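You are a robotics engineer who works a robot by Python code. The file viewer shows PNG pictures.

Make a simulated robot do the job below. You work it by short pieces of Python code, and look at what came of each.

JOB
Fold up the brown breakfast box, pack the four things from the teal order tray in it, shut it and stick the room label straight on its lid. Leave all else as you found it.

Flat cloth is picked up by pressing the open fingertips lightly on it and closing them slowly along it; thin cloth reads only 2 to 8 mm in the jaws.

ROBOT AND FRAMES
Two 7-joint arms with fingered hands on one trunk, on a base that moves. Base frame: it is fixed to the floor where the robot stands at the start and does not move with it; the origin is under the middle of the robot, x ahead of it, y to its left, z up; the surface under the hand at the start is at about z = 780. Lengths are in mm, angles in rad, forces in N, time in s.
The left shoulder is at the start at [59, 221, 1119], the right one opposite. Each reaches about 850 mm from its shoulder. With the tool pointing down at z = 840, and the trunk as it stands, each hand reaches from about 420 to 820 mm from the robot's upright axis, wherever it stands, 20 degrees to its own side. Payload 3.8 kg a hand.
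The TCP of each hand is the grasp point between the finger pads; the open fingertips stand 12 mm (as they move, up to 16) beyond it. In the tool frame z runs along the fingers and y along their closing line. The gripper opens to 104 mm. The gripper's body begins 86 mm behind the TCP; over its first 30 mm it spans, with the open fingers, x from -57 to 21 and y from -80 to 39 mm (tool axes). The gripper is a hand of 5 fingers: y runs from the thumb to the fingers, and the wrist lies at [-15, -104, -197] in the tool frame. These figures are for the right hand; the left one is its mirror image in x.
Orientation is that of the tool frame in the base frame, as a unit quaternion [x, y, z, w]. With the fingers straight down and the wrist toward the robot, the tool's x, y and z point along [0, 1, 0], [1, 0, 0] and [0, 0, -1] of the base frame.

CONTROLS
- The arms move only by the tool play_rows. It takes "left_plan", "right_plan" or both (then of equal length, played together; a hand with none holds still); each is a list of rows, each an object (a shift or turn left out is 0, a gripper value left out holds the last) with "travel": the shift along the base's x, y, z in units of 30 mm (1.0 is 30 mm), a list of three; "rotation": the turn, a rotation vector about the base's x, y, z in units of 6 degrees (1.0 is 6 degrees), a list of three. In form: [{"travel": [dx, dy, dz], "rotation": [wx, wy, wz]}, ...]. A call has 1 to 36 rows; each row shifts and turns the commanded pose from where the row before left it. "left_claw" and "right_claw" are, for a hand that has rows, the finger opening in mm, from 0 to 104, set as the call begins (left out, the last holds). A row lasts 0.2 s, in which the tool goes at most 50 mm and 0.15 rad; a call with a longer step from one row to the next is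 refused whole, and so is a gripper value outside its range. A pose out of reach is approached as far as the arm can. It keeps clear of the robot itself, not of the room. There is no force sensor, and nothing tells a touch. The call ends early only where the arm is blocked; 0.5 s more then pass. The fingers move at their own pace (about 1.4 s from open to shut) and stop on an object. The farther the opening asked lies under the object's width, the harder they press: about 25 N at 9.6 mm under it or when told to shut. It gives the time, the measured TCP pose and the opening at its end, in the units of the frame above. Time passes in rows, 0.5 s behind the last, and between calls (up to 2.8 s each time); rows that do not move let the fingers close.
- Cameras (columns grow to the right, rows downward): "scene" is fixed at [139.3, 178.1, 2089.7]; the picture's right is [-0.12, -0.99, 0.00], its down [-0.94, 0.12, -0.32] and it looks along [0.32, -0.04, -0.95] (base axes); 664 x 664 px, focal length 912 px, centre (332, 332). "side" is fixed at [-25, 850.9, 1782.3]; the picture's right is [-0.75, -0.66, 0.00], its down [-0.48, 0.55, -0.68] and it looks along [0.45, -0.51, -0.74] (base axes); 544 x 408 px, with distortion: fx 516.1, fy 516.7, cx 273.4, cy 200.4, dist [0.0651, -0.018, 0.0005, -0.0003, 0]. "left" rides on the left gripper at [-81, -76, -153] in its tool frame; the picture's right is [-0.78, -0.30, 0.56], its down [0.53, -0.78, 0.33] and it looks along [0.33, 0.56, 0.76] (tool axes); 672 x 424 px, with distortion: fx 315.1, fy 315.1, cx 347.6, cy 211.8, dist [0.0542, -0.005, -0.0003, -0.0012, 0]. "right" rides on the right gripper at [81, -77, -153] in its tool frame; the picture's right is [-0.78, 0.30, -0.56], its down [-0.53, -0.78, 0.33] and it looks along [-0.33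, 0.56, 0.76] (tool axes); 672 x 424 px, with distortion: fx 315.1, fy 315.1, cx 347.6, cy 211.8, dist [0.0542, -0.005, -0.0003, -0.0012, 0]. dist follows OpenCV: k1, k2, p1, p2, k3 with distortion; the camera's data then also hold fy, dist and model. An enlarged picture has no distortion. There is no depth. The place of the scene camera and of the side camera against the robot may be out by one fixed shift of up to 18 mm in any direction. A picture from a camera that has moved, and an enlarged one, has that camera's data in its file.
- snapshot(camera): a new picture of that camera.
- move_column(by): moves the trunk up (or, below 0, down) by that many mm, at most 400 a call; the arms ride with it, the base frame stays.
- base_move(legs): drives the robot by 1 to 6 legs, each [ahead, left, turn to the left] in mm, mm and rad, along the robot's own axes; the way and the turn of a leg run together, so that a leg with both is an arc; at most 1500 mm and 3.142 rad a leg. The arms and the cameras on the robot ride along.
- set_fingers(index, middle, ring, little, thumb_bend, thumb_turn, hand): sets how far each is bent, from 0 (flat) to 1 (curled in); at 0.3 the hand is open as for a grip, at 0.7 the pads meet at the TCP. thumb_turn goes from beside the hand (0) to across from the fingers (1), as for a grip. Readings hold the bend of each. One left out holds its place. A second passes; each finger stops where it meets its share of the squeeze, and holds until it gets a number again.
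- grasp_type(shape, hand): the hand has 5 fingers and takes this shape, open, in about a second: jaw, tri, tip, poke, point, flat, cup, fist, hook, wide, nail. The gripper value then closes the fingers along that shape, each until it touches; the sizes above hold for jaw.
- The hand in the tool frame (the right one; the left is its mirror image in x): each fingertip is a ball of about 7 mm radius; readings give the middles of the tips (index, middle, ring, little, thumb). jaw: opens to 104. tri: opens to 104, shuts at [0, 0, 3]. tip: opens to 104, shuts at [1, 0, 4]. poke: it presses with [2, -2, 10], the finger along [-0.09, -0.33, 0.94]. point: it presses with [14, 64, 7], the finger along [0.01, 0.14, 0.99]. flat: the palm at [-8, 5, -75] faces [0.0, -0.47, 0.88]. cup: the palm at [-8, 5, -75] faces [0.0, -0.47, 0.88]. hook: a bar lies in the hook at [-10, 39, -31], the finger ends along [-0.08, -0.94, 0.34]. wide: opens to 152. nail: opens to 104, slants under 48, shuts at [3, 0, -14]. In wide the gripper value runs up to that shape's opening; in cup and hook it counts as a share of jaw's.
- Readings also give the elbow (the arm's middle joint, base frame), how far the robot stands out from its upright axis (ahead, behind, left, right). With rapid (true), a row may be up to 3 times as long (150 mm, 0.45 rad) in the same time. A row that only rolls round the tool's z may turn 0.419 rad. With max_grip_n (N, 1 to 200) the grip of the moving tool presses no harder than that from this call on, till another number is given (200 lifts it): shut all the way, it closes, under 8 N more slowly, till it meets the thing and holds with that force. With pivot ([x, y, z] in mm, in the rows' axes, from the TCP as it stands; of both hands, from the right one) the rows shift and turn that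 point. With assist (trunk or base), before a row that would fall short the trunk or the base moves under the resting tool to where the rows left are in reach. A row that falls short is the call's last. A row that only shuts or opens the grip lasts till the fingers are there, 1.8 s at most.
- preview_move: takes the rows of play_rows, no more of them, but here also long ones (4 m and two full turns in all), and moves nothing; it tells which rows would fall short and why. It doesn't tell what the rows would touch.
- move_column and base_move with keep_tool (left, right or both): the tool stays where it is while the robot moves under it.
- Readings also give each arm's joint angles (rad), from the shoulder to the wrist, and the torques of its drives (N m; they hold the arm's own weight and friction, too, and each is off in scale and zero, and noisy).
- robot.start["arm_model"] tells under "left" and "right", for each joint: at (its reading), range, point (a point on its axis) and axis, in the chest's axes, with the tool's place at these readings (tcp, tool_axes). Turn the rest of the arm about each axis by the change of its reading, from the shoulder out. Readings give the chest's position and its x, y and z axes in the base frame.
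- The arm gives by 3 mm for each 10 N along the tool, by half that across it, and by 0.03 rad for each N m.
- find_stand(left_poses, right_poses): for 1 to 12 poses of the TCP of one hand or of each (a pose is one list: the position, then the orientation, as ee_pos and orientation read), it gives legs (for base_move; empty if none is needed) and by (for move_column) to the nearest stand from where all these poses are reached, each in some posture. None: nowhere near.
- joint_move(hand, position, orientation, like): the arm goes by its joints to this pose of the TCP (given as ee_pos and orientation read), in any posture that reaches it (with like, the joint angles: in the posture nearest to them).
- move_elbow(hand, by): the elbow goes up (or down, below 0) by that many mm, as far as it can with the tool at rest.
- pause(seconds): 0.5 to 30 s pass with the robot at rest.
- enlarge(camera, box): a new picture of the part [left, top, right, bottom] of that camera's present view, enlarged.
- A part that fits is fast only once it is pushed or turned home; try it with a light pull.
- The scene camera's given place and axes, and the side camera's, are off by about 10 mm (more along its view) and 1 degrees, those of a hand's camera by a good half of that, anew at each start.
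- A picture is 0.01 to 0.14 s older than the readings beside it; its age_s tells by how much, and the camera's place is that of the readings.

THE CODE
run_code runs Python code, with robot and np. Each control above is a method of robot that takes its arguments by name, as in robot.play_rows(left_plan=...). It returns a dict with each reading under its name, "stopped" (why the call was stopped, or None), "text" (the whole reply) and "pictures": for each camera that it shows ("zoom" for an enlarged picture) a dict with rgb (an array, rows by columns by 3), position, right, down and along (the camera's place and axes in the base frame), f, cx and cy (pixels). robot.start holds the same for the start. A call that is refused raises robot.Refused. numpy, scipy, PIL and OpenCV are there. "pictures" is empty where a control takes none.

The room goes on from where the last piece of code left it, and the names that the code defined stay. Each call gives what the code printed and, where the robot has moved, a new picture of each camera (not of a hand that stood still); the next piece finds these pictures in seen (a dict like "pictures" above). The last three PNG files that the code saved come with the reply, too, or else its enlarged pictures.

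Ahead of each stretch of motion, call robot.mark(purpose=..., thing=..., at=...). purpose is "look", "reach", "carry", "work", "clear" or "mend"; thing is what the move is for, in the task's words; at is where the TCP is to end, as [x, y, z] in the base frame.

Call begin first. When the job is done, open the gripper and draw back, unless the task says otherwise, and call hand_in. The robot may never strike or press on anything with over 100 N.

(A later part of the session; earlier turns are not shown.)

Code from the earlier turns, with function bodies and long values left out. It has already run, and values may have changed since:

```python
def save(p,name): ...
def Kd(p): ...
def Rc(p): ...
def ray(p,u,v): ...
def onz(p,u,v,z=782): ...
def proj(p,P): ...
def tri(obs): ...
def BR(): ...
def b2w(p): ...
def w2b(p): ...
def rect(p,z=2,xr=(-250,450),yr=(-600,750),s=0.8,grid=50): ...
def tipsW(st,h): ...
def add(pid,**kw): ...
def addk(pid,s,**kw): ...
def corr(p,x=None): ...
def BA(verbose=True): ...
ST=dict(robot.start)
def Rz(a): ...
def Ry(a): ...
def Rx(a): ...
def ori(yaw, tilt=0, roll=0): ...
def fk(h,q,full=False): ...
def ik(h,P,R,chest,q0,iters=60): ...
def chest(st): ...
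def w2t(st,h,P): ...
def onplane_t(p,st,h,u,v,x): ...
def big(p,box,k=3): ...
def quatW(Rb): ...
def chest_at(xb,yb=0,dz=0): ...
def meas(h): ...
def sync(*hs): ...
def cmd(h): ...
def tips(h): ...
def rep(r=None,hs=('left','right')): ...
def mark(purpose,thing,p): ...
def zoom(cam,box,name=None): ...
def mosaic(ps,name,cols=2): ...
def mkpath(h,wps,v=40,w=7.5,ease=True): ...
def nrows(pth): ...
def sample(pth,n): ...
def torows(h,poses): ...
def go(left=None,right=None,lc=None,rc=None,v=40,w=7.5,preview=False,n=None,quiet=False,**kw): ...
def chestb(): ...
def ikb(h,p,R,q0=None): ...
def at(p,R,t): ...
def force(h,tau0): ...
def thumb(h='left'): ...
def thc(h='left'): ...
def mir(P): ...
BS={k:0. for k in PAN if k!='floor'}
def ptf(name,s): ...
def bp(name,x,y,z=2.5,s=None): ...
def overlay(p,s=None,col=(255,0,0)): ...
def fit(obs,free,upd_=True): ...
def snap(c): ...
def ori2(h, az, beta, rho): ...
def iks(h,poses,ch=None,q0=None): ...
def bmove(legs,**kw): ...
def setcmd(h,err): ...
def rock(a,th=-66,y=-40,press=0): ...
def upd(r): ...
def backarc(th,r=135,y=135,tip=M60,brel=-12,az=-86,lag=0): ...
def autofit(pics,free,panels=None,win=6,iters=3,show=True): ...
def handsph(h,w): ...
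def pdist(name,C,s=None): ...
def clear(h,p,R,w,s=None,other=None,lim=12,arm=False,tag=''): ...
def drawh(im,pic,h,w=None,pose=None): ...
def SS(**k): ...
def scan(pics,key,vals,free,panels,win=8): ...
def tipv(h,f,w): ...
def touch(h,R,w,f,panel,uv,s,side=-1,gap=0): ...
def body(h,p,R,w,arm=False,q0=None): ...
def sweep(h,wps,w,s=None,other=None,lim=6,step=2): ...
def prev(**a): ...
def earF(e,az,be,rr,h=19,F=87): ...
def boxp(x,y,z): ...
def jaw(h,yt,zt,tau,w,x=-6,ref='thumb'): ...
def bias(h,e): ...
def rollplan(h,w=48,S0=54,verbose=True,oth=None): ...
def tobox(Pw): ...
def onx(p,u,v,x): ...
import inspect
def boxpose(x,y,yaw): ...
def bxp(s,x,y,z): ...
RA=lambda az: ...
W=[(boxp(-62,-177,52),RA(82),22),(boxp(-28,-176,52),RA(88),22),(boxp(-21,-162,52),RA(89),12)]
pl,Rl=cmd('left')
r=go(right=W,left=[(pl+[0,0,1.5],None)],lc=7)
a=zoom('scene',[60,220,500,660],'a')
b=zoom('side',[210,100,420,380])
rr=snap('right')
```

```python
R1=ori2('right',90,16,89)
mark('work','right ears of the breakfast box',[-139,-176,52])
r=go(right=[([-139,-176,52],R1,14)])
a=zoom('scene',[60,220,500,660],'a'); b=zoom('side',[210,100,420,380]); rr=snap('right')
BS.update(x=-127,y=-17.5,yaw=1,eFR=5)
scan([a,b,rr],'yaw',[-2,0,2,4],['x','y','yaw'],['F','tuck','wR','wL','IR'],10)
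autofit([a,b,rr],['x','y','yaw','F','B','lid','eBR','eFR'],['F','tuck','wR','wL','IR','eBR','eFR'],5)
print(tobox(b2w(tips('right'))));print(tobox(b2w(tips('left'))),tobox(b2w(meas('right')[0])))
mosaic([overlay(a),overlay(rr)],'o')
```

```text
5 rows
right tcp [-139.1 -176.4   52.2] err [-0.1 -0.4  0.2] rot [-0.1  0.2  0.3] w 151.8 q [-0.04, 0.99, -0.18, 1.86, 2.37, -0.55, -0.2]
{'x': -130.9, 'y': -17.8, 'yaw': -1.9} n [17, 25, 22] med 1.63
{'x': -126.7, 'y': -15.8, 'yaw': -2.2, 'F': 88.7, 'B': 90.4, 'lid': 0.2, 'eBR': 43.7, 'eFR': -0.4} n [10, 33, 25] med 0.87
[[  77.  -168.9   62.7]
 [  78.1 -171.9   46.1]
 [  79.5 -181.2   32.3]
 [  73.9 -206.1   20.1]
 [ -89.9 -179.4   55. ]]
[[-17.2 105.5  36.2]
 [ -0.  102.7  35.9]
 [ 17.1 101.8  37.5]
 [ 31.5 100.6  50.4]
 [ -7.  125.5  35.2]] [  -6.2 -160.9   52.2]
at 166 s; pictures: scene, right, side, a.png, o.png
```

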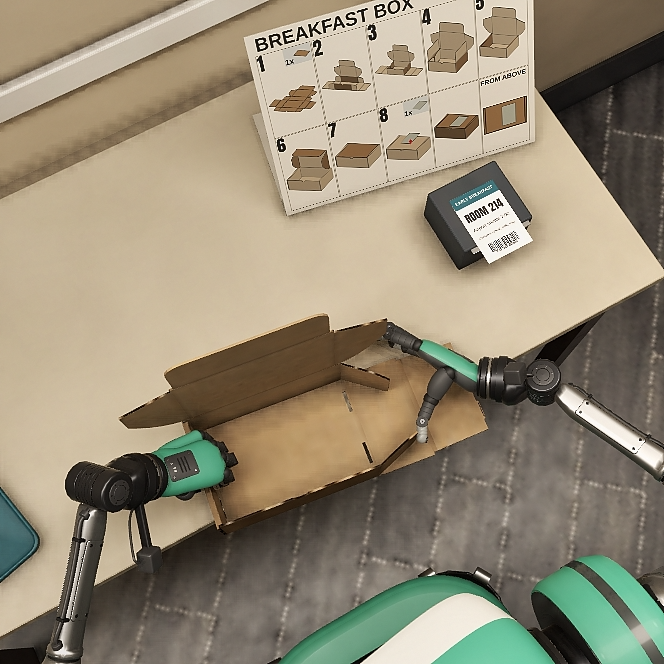

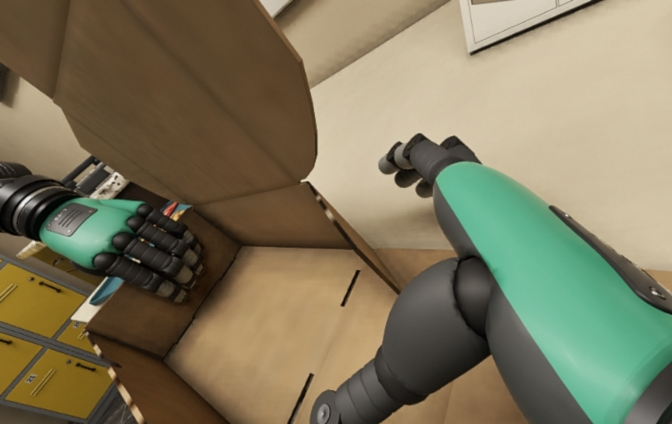

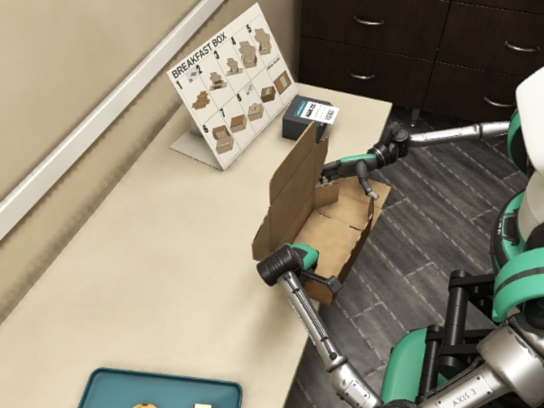

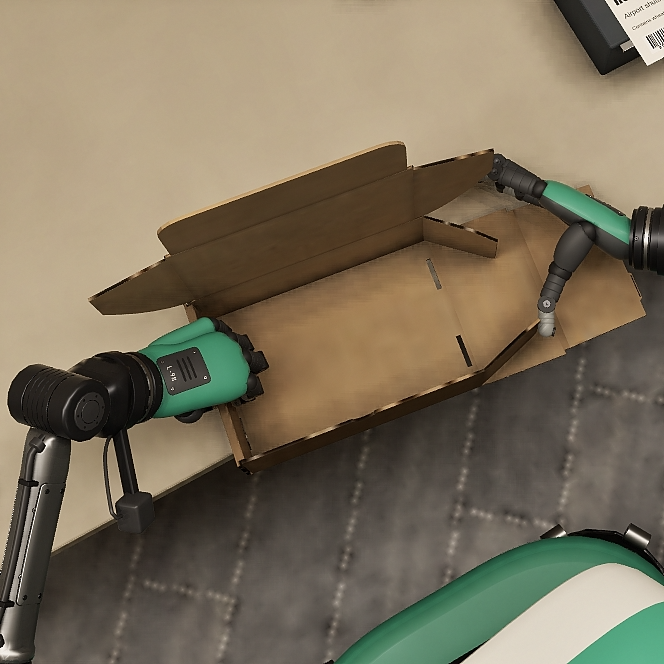

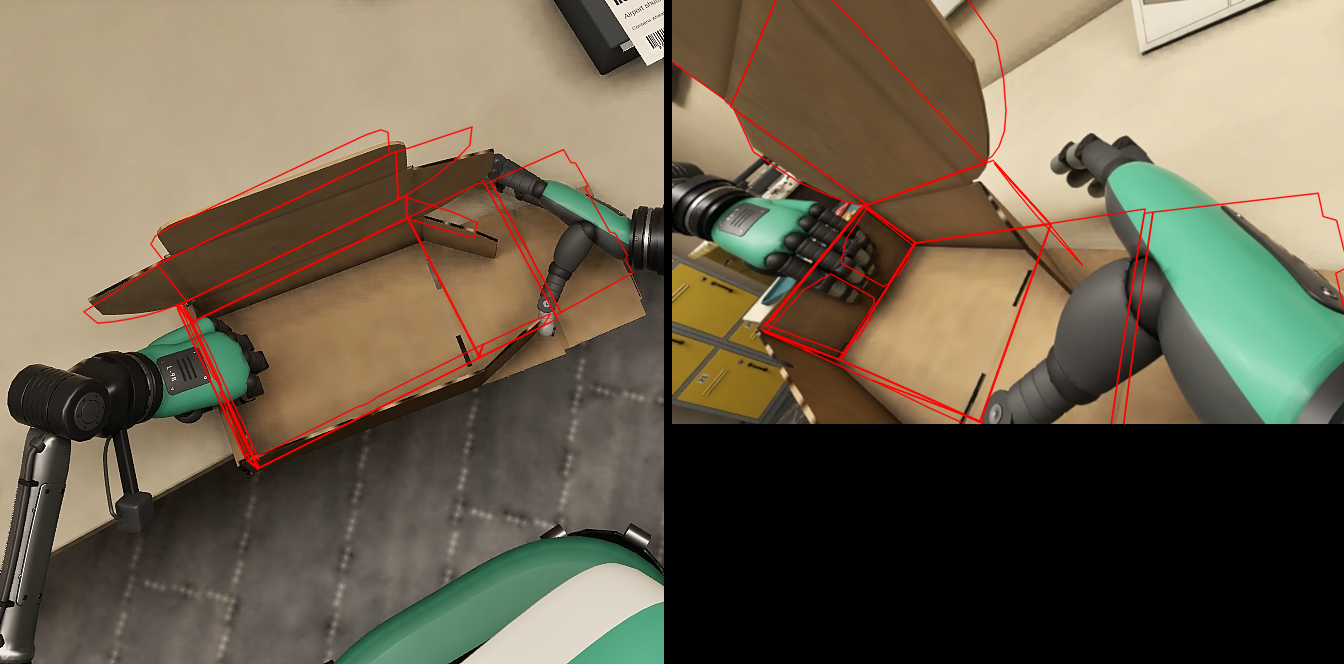

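```python
BS.update(F=91.8,B=91.1,lid=-2.5,x=-142,y=-17,yaw=-7,eFR=20,eBR=39)
scan([a,b,rr],'yaw',[-9,-7,-5],['x','y','yaw'],['F','tuck','wR','wL','IR'],10)
autofit([a,b,rr],['x','y','yaw','F','B','lid','eBR','eFR'],['F','tuck','wR','wL','IR','eBR','eFR'],5)
print(tobox(b2w(tips('right'))));print(tobox(b2w(tips('left'))),tobox(b2w(meas('right')[0])),ST['left_fingertips'])
d=zoom('scene',[350,360,460,470],'d'); e=zoom('right',[90,190,290,390],'e')
mosaic([overlay(a),overlay(rr)],'o')
```

```text
{'x': -139.4, 'y': -14.1, 'yaw': -8.3} n [59, 55, 7] med 1.72
{'x': -142.5, 'y': -16.1, 'yaw': -7.8, 'F': 91.1, 'B': 89.6, 'lid': -1.9, 'eBR': 39.7, 'eFR': 24.4} n [64, 63, 18] med 0.57
[[ 108.7 -158.1   62.7]
 [ 110.1 -161.1   46.1]
 [ 112.4 -170.1   32.3]
 [ 109.2 -195.5   20.1]
 [ -56.4 -184.8   55. ]]
[[-11.7 105.8  36.2]
 [  5.6 104.6  35.9]
 [ 22.7 105.5  37.5]
 [ 37.2 105.6  50.4]
 [ -3.6 126.7  35.2]] [  25.2 -158.3   52.2] [[-6.5, 7.9, 1.8], [10.7, 10.3, 2.2], [27.8, 10.7, 0.6], [42.3, 11.8, -12.2], [3.1, -12.4, 2.5]]
at 166 s; pictures: d.png, e.png, o.png
```

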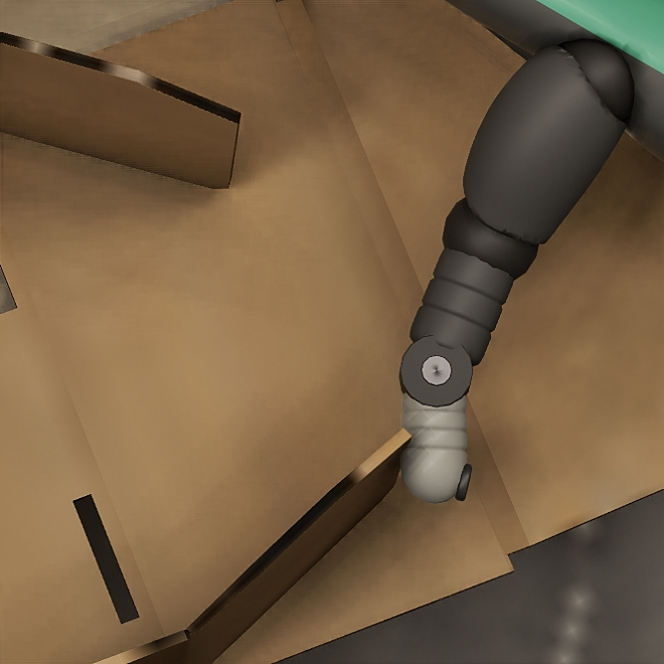

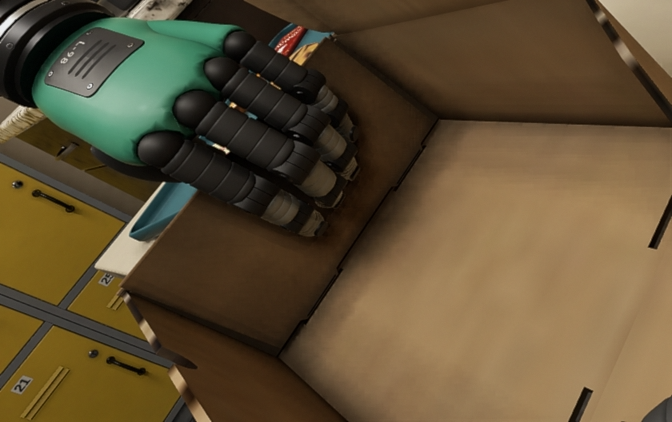

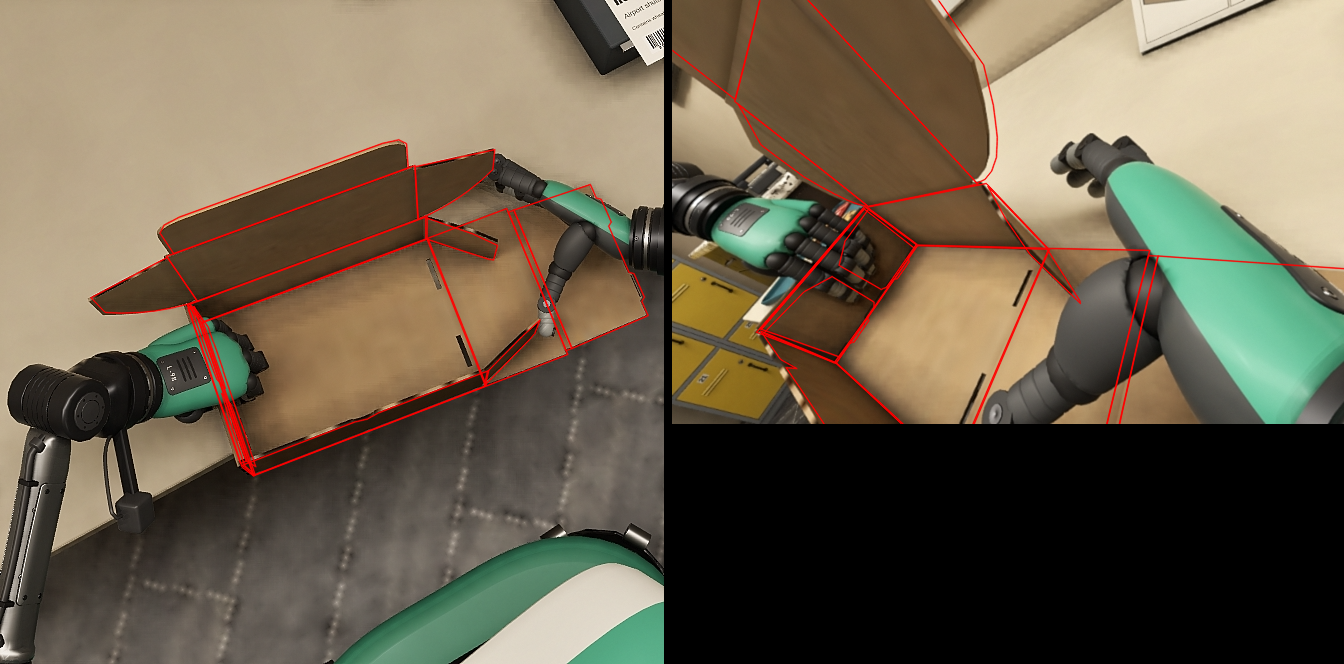

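```python
mark('work','right ears of the breakfast box',[-139,-172,52])
r=go(right=[([-139,-173,52],R1)],rc=56,n=5)
a=zoom('scene',[60,220,500,660],'a'); b=zoom('side',[210,100,420,380]); rr=snap('right')
BS.update(x=-133,y=-17,yaw=-2,eFR=50,eBR=50)
scan([a,b,rr],'yaw',[-6,-4,-2,0],['x','y','yaw'],['F','tuck','wR','wL','IR'],10)
autofit([a,b,rr],['x','y','yaw','F','B','lid','eBR','eFR'],['F','tuck','wR','wL','IR','eBR','eFR'],6)
print(tobox(b2w(tips('right'))));print(tobox(b2w(tips('left'))),tobox(b2w(meas('right')[0])))
mosaic([overlay(a),overlay(rr)],'o')
```

```text
5 rows
right tcp [-137.9 -172.4   52.9] err [1.1 0.6 0.9] rot [-0.1  0.1  0.3] w 102.6 q [-0.04, 0.99, -0.19, 1.86, 2.36, -0.54, -0.2]
{'x': -142.1, 'y': -16.4, 'yaw': -7.0} n [60, 57, 15] med 0.8
{'x': -142.5, 'y': -16.1, 'yaw': -6.8, 'F': 91.8, 'B': 89.3, 'lid': -1.6, 'eBR': 51.9, 'eFR': 40.7} n [62, 57, 25] med 0.8
[[  60.2 -142.7   58.1]
 [  62.3 -148.2   41.8]
 [  60.9 -156.6   27.2]
 [  65.8 -172.4   15.8]
 [ -50.9 -171.3   53.9]]
[[ -9.3 104.8  34.5]
 [  6.7 104.6  34.3]
 [ 24.1 104.9  37. ]
 [ 39.  105.2  49.7]
 [ -4.  125.   35.5]] [  23.1 -154.7   52.9]
at 170 s; pictures: scene, right, side, a.png, o.png
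```

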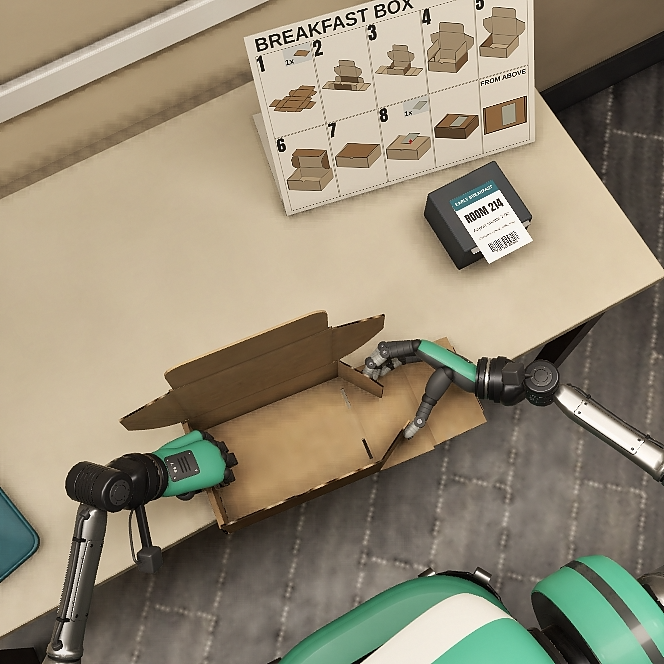

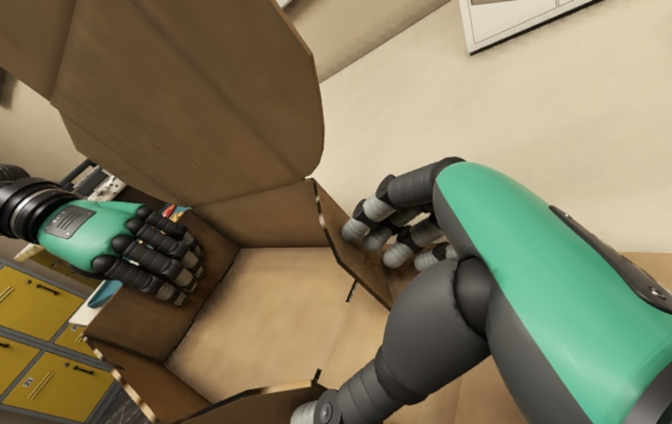

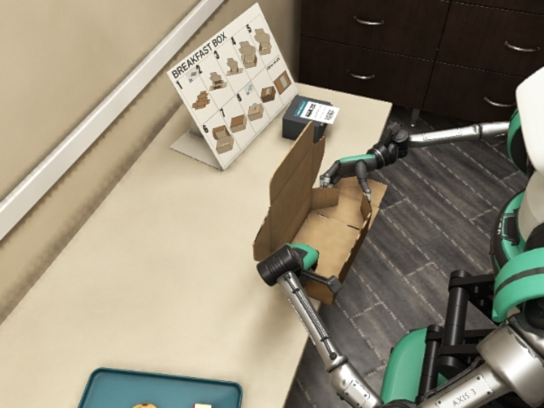

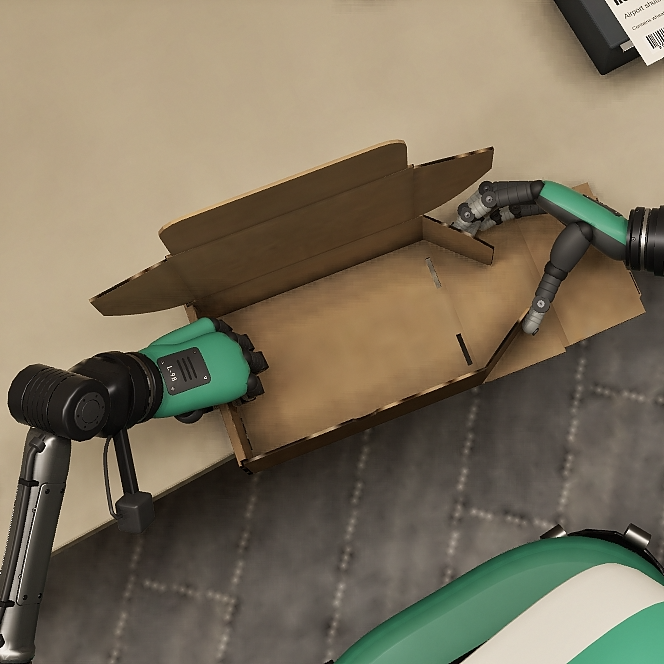

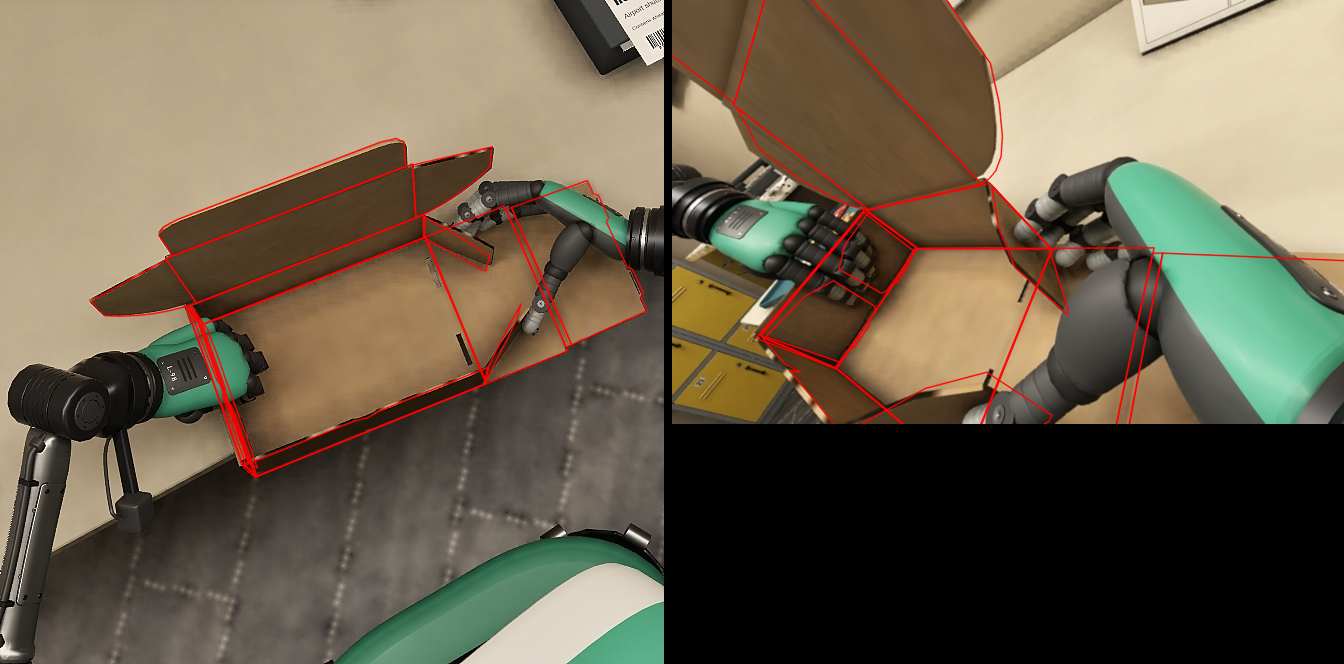

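```python
print(ST['right_fingertips'],ST['right_bend'])
d=zoom('scene',[345,390,445,490],'d'); e=zoom('side',[320,170,400,250],'e'); f=zoom('left',[200,0,400,130],'f')
```

```text
[[6.4, 38.4, 5.5], [-10.8, 39.5, 4.5], [-27.1, 36.8, 0.8], [-42.6, 39.5, -11.7], [0.1, -75.5, -7.3]] [0.46, 0.45, 0.47, 0.48, 0.0, 1.0]
at 170 s; pictures: d.png, e.png, f.png
```

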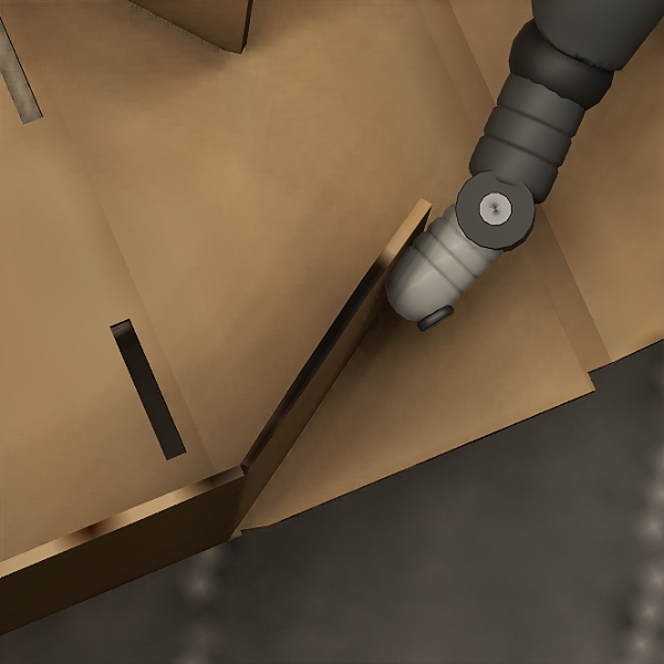

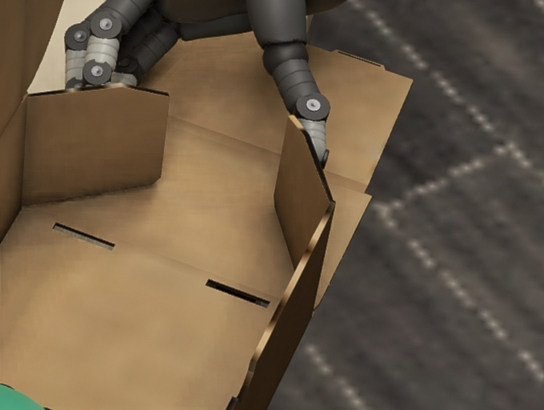

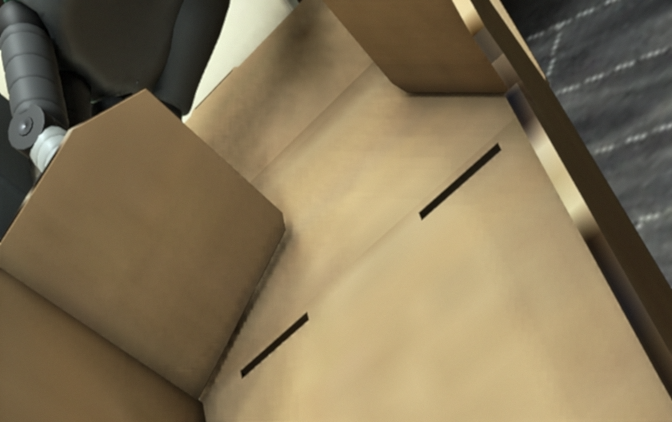

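```python
R2=Rz(BS['yaw'])@ori2('right',91,16,89); p2=boxp(6,-153,49)
mark('work','right ears of the breakfast box',p2)
r=go(right=[(p2,R2)],rc=48,n=5)
print(ST['right_fingertips'],ST['right_bend'])
a=zoom('scene',[60,220,500,660],'a'); b=zoom('side',[210,100,420,380]); rr=snap('right')
scan([a,b,rr],'yaw',[-10,-7,-4],['x','y','yaw'],['F','tuck','wR','wL','IR'],10)
scan([a,b,rr],'eBR',[50,60,70],['eBR'],['eBR'],5);scan([a,b,rr],'eFR',[40,50,60,70],['eFR'],['eFR'],5)
autofit([a,b,rr],['x','y','yaw','F','B','lid','eBR','eFR'],['F','tuck','wR','wL','IR','eBR','eFR'],4)
print(tobox(b2w(tips('right'))));print(tobox(b2w(meas('right')[0])))
mosaic([overlay(a),overlay(rr)],'o')
```

```text
5 rows
right tcp [-155.2 -168.3   50.9] err [-0.5  0.4  1.9] rot [0.1 0.1 0. ] w 74.5 q [-0.21, 0.98, -0.1, 1.98, 2.35, -0.39, -0.21]
[[5.6, 24.4, 3.1], [-11.5, 26.0, 2.8], [-27.2, 22.3, 0.3], [-42.4, 23.9, -11.5], [-1.0, -58.2, 0.7]] [0.57, 0.56, 0.59, 0.59, 0.38, 0.99]
{'x': -139.9, 'y': -16.5, 'yaw': -5.6} n [61, 54, 20] med 0.79
{'eBR': 70.6} n [5, 4, 7] med 0.5
{'eFR': 38.5} n [4, 8, 4] med 0.63
{'x': -139.2, 'y': -16.4, 'yaw': -5.7, 'F': 90.8, 'B': 89.9, 'lid': -2.2, 'eBR': 70.6, 'eFR': 38.6} n [71, 61, 22] med 0.62
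[[  23.4 -148.1   55.8]
 [  25.2 -153.1   39.5]
 [  21.8 -159.8   25. ]
 [  23.6 -175.3   13.7]
 [ -59.1 -152.4   48.8]]
[  -0.9 -152.7   50.9]
at 172 s; pictures: scene, right, side, a.png, o.png
```

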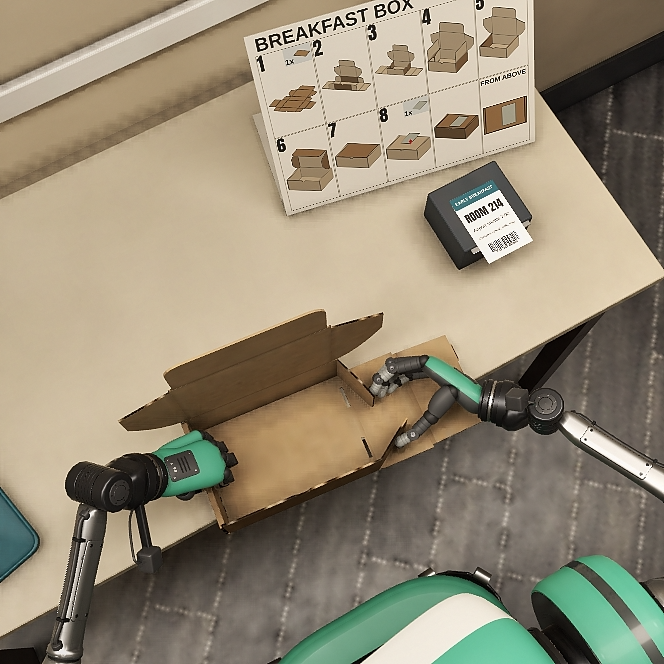

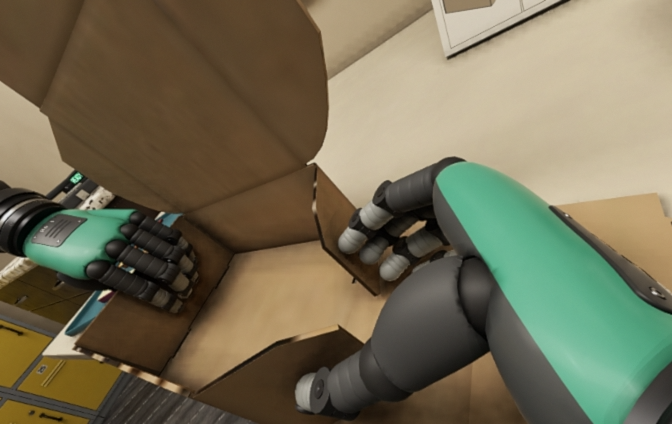

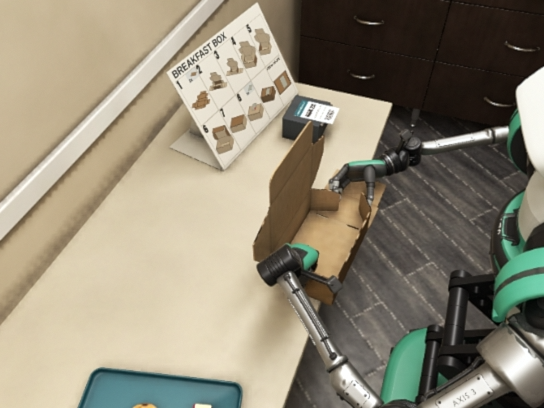

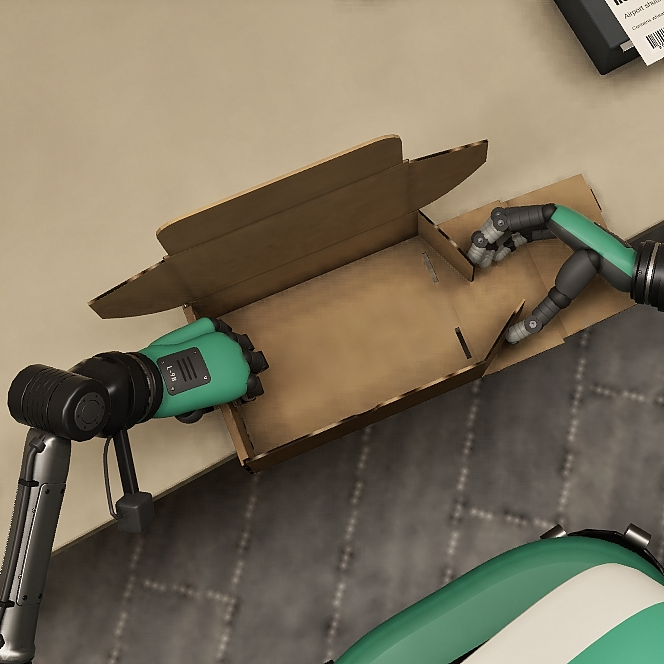

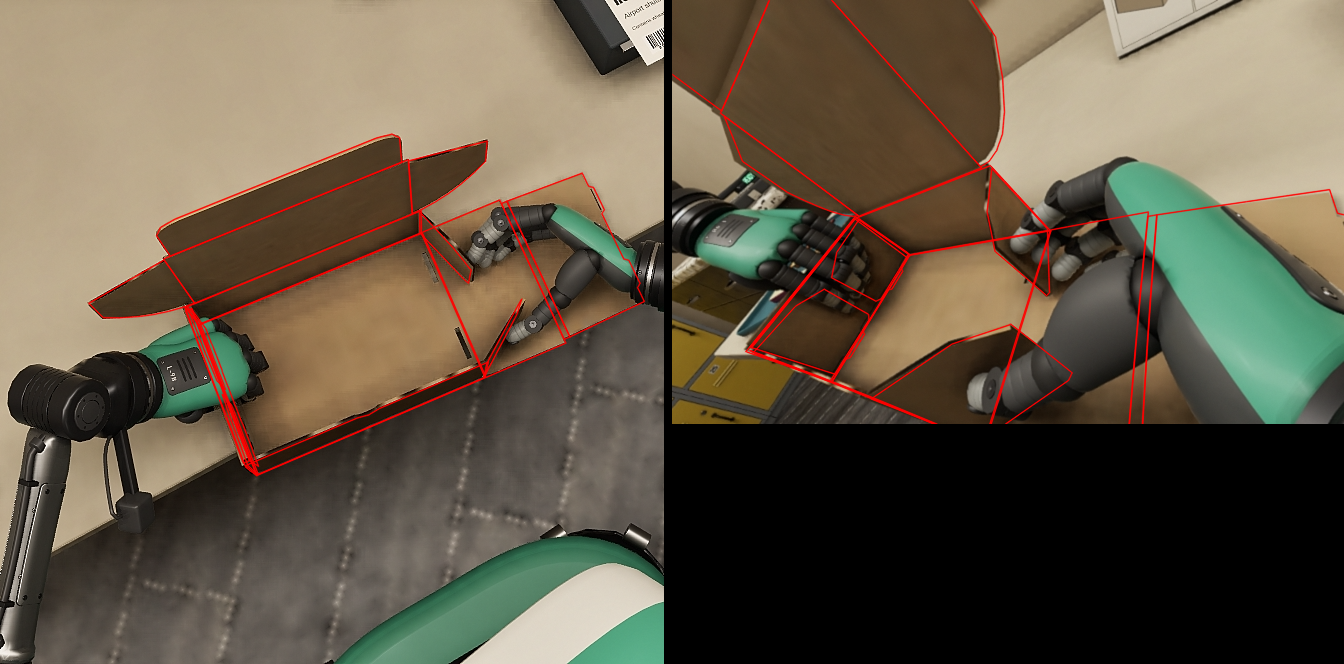

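```python
R2=Rz(BS['yaw'])@ori2('right',91,16,89); W=[(boxp(15,-137,49),R2,12),(boxp(16,-91,49),R2,12)]
iks('right',[(w[0],w[1]) for w in W])
mark('work','right ears of the breakfast box',W[-1][0])
r=go(right=W)
print(ST['right_fingertips'],ST['right_bend'])
a=zoom('scene',[60,220,500,660],'a'); b=zoom('side',[210,100,420,380]); rr=snap('right')
scan([a,b,rr],'yaw',[-9,-6,-3],['x','y','yaw'],['F','tuck','wR','wL','IR'],10)
scan([a,b,rr],'eBR',[120,130,140,150],['eBR'],['eBR'],5);scan([a,b,rr],'eFR',[110,120,130,140],['eFR'],['eFR'],5)
autofit([a,b,rr],['x','y','yaw','F','B','lid','eBR','eFR'],['F','tuck','wR','wL','IR','eBR','eFR'],4)
print(tobox(b2w(tips('right'))));print(tobox(b2w(meas('right')[0])))
mosaic([overlay(a),overlay(rr)],'o')
```

```text
[-137.8 -154.3   49. ] [-0.11, 0.47, 0.1, 1.93, 1.66, -0.79, 0.16] 0.0 0.0 elbow [-586.4 -354.    84.4] wrist [-257.5 -339.4   87.2]
[-132.2 -108.6   49. ] [-0.07, 0.42, 0.0, 1.96, 1.51, -0.74, 0.25] 0.0 0.0 elbow [-578.2 -336.5   74.7] wrist [-251.9 -293.7   87.2]
7 rows
right tcp [-131.3 -108.7   50.3] err [ 1.  -0.1  1.3] rot [ 0.3  0.2 -0.1] w 64.1 q [0.11, 0.99, -0.46, 1.97, 2.25, -0.22, -0.08]
[[6.3, 20.7, 3.2], [-11.5, 26.0, 2.8], [-27.2, 31.7, 1.1], [-43.3, 33.7, -12.0], [0.5, -31.9, 5.9]] [0.6, 0.56, 0.51, 0.51, 0.36, 1.0]
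{'x': -139.2, 'y': -12.0, 'yaw': -6.8} n [22, 17, 18] med 1.39
{'eBR': 133.2} n [4, 5, 0] med 0.61
{'eFR': 107.2} n [1, 2, 3] med 1.04
{'x': -140.5, 'y': -12.5, 'yaw': -6.6, 'F': 91.5, 'B': 89.2, 'lid': -2.1, 'eBR': 133.6, 'eFR': 106.6} n [23, 21, 16] med 0.69
[[  40.6  -89.    55.8]
 [  46.3  -94.    38.8]
 [  52.4  -99.7   24.3]
 [  55.2 -116.6   12.3]
 [ -11.9  -89.8   48.7]]
[ 20.2 -94.5  50.3]
at 174 s; pictures: scene, right, side, a.png, o.png
```

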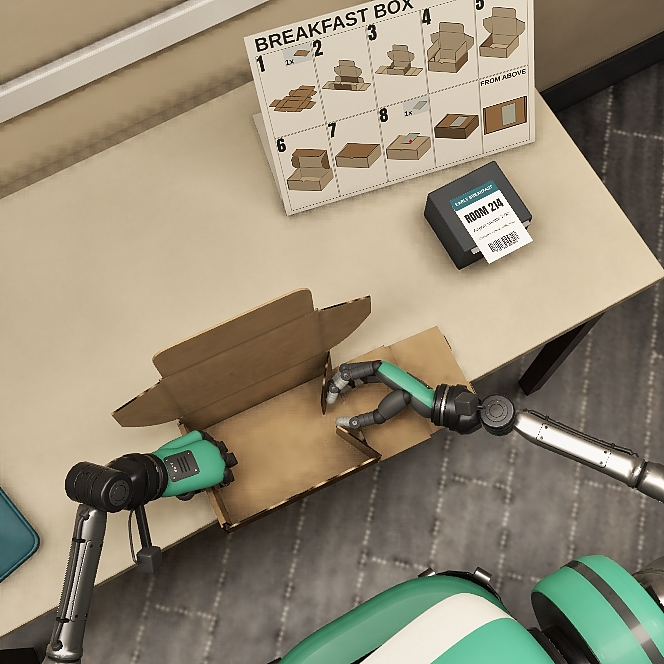

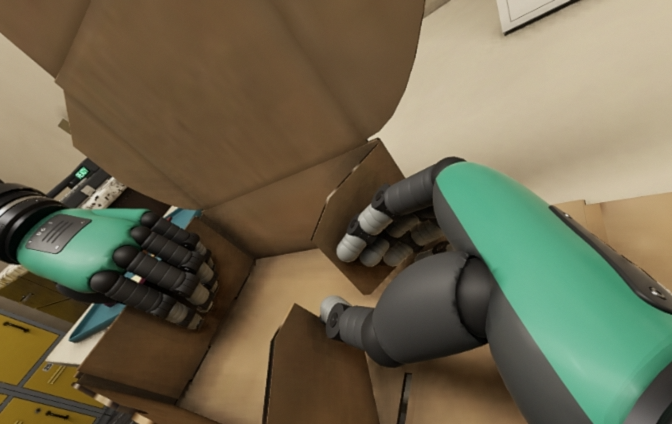

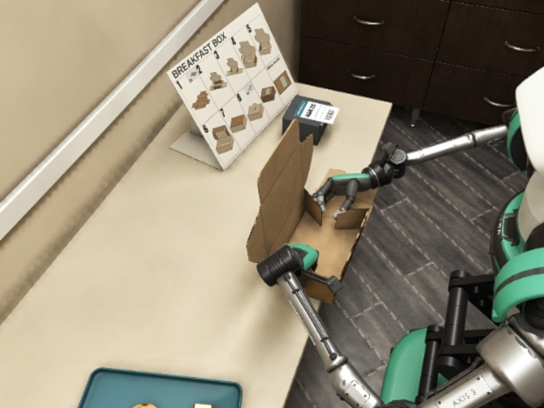

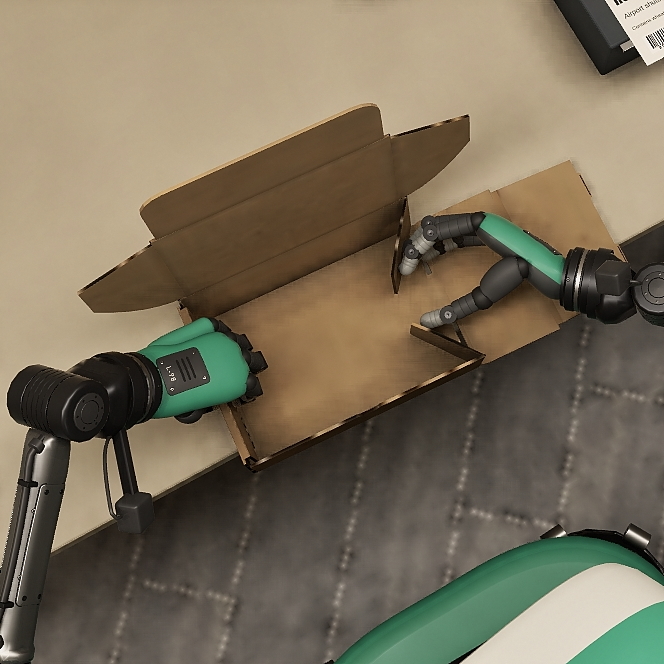

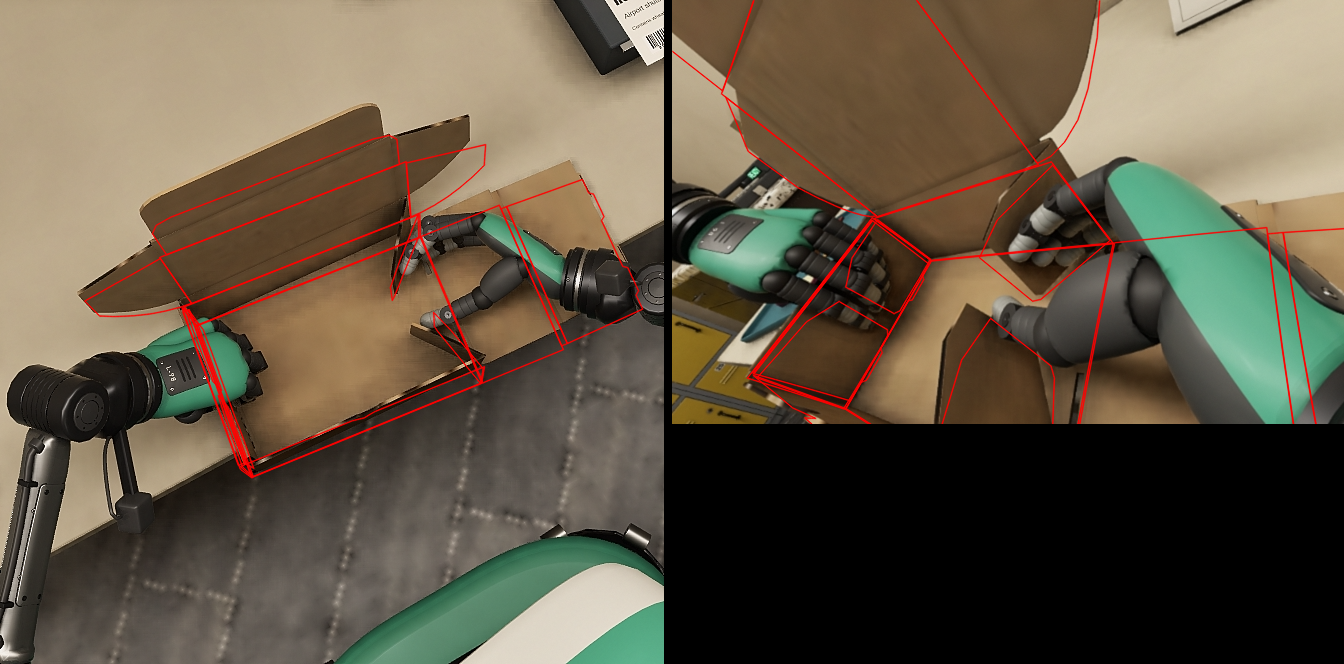

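```python
BS.update(x=-132,y=-16,yaw=-3,B=85,lid=-2,F=90,eBR=125,eFR=122)
scan([a,b,rr],'yaw',[-5,-3,-1],['x','y','yaw','B'],['F','tuck','wR','wL','IR'],10)
autofit([a,b,rr],['x','y','yaw','F','B','lid'],['F','tuck','wR','wL','IR'],5)
scan([a,b,rr],'eBR',[115,125,135],['eBR'],['eBR'],4);scan([a,b,rr],'eFR',[115,125,135],['eFR'],['eFR'],4)
print(tobox(b2w(tips('right'))));print(tobox(b2w(meas('right')[0])),tobox(b2w(tips('left'))))
d=zoom('scene',[150,400,270,545],'d'); e=zoom('right',[60,190,330,424],'e')
mosaic([overlay(a),overlay(rr)],'o')
```

```text
{'x': -134.0, 'y': -15.7, 'yaw': -3.1, 'B': 85.4} n [63, 52, 12] med 0.69
{'x': -133.5, 'y': -15.6, 'yaw': -3.2, 'F': 88.2, 'B': 86.0, 'lid': -2.6} n [58, 44, 10] med 0.54
{'eBR': 122.4} n [4, 8, 0] med 0.98
{'eFR': 120.9} n [5, 4, 3] med 0.31
[[  28.1  -88.5   55.8]
 [  33.5  -93.9   38.8]
 [  39.3  -99.9   24.3]
 [  41.1 -116.9   12.3]
 [ -24.4  -86.3   48.7]]
[  7.4 -92.9  50.3] [[-11.4 104.6  34.9]
 [  5.5 102.5  33.4]
 [ 21.6 104.6  38.4]
 [ 36.5 104.3  49.4]
 [ -4.7 126.   34. ]]
at 174 s; pictures: d.png, e.png, o.png
```

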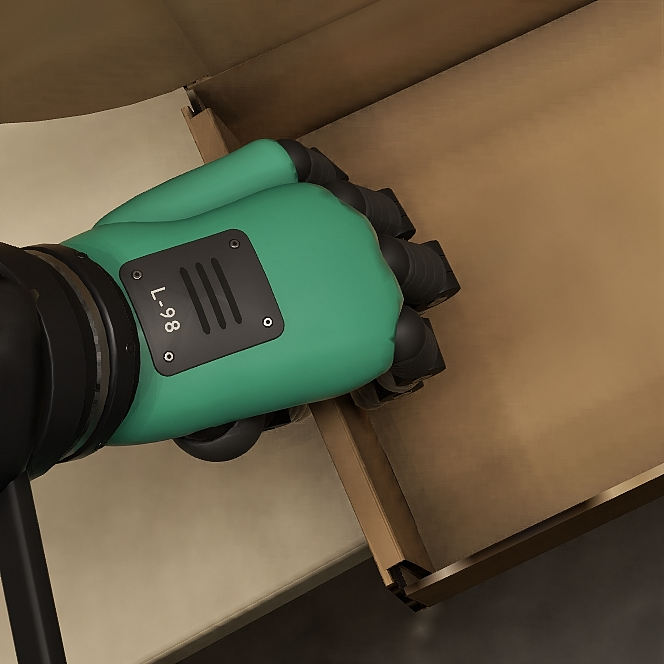

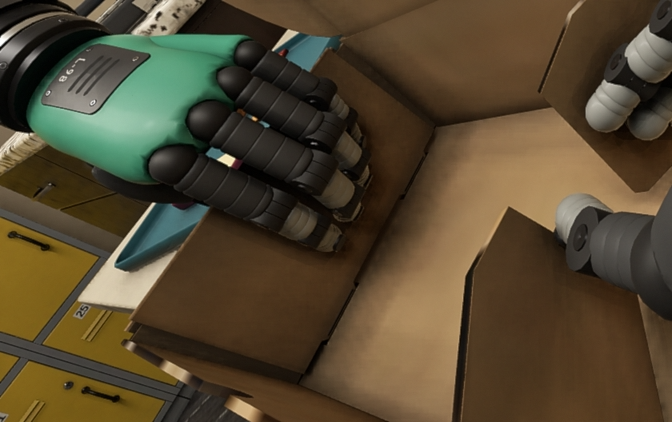

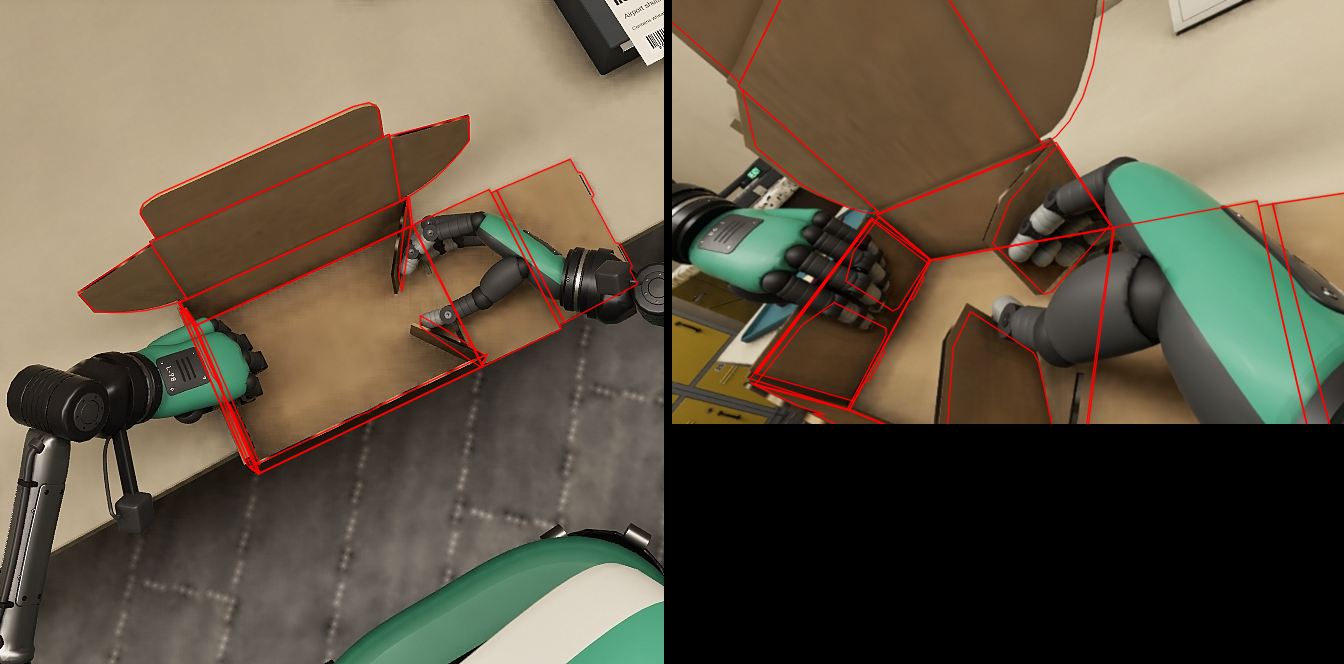

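```python
import types,linecache
fs=[k for k,v in globals().items() if isinstance(v,types.FunctionType)]
print(fs)
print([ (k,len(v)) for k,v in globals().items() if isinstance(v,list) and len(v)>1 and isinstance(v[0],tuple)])
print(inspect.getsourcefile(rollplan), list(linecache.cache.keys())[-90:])
```

```text
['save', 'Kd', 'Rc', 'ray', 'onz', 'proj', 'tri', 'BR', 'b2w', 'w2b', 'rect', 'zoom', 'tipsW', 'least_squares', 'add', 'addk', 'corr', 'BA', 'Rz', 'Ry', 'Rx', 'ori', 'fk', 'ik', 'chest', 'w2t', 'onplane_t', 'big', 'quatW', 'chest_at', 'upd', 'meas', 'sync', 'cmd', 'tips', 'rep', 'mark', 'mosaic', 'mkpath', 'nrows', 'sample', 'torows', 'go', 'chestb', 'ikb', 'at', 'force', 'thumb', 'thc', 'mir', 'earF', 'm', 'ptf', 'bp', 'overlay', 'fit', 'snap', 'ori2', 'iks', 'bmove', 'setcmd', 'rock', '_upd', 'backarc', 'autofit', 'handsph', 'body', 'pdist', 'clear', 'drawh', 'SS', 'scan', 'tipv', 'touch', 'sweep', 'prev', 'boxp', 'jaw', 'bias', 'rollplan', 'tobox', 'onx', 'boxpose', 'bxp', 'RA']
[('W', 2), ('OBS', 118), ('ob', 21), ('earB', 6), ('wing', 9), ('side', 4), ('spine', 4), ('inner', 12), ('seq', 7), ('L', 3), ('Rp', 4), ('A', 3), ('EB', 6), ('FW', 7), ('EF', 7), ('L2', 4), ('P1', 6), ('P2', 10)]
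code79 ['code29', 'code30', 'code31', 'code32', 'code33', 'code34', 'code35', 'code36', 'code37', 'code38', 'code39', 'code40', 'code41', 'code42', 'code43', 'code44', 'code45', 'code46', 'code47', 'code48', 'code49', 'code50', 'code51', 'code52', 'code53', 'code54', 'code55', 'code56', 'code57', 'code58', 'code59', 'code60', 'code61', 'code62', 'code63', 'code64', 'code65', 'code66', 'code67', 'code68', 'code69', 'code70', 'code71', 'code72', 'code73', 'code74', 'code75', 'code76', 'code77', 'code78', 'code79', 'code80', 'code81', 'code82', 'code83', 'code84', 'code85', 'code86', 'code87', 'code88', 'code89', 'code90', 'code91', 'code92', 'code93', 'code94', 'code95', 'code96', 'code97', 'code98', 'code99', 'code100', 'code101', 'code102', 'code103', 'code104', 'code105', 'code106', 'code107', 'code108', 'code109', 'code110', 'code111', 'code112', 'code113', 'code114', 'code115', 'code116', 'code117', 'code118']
at 174 s; pictures: none, as the robot has not moved
```

```python
pc,Rc_=cmd('right'); ey=Rz(BS['yaw'])@np.array([0,1.,0]); ex=Rz(BS['yaw'])@np.array([1.,0,0])
mark('work','right ears of the breakfast box',pc+9*ey-3*ex)
r=go(right=[(pc+9*ey-3*ex,None,8)],quiet=True)
a=zoom('scene',[250,330,430,510]); rr=snap('right')
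scan([a,rr],'eBR',[128,135],['eBR'],['eBR'],3);scan([a,rr],'eFR',[128,135],['eFR'],['eFR'],3); im=overlay(a)
pe=boxp(-12,-190,58)
mark('clear','right ears of the breakfast box',pe)
r=go(right=[(boxp(0,-135,50),None,22),(pe,ori2('right',82,18,75),28)])
a=zoom('scene',[60,220,500,660],'a'); b=zoom('side',[210,100,420,380]); rr=snap('right')
BS.update(eBR=85,eFR=85)
scan([a,b,rr],'yaw',[-6,-3,0],['x','y','yaw','B'],['F','tuck','wR','wL','IR'],10)
autofit([a,b,rr],['x','y','yaw','F','B','lid','eBR','eFR'],['F','tuck','wR','wL','IR','eBR','eFR'],5)
mosaic([im,overlay(a),overlay(rr)],'o')
```

```text
{'eBR': 137.7} n [5, 0] med 0.21
{'eFR': 126.1} n [5, 0] med 0.24
6 rows
right tcp [-157.5 -204.4   57.4] err [-1.4  0.2 -0.6] rot [-0.1 -0.  -0. ] w 48.4 q [-0.27, 0.82, 0.08, 1.91, 2.38, -0.6, -0.51]
{'x': -137.3, 'y': -17.8, 'yaw': -2.1, 'B': 84.1} n [64, 60, 27] med 1.15
{'x': -133.1, 'y': -17.3, 'yaw': -2.9, 'F': 84.1, 'B': 85.0, 'lid': -2.5, 'eBR': 92.2, 'eFR': 87.7} n [76, 68, 23] med 0.56
at 177 s; pictures: scene, right, side, a.png, o.png
```

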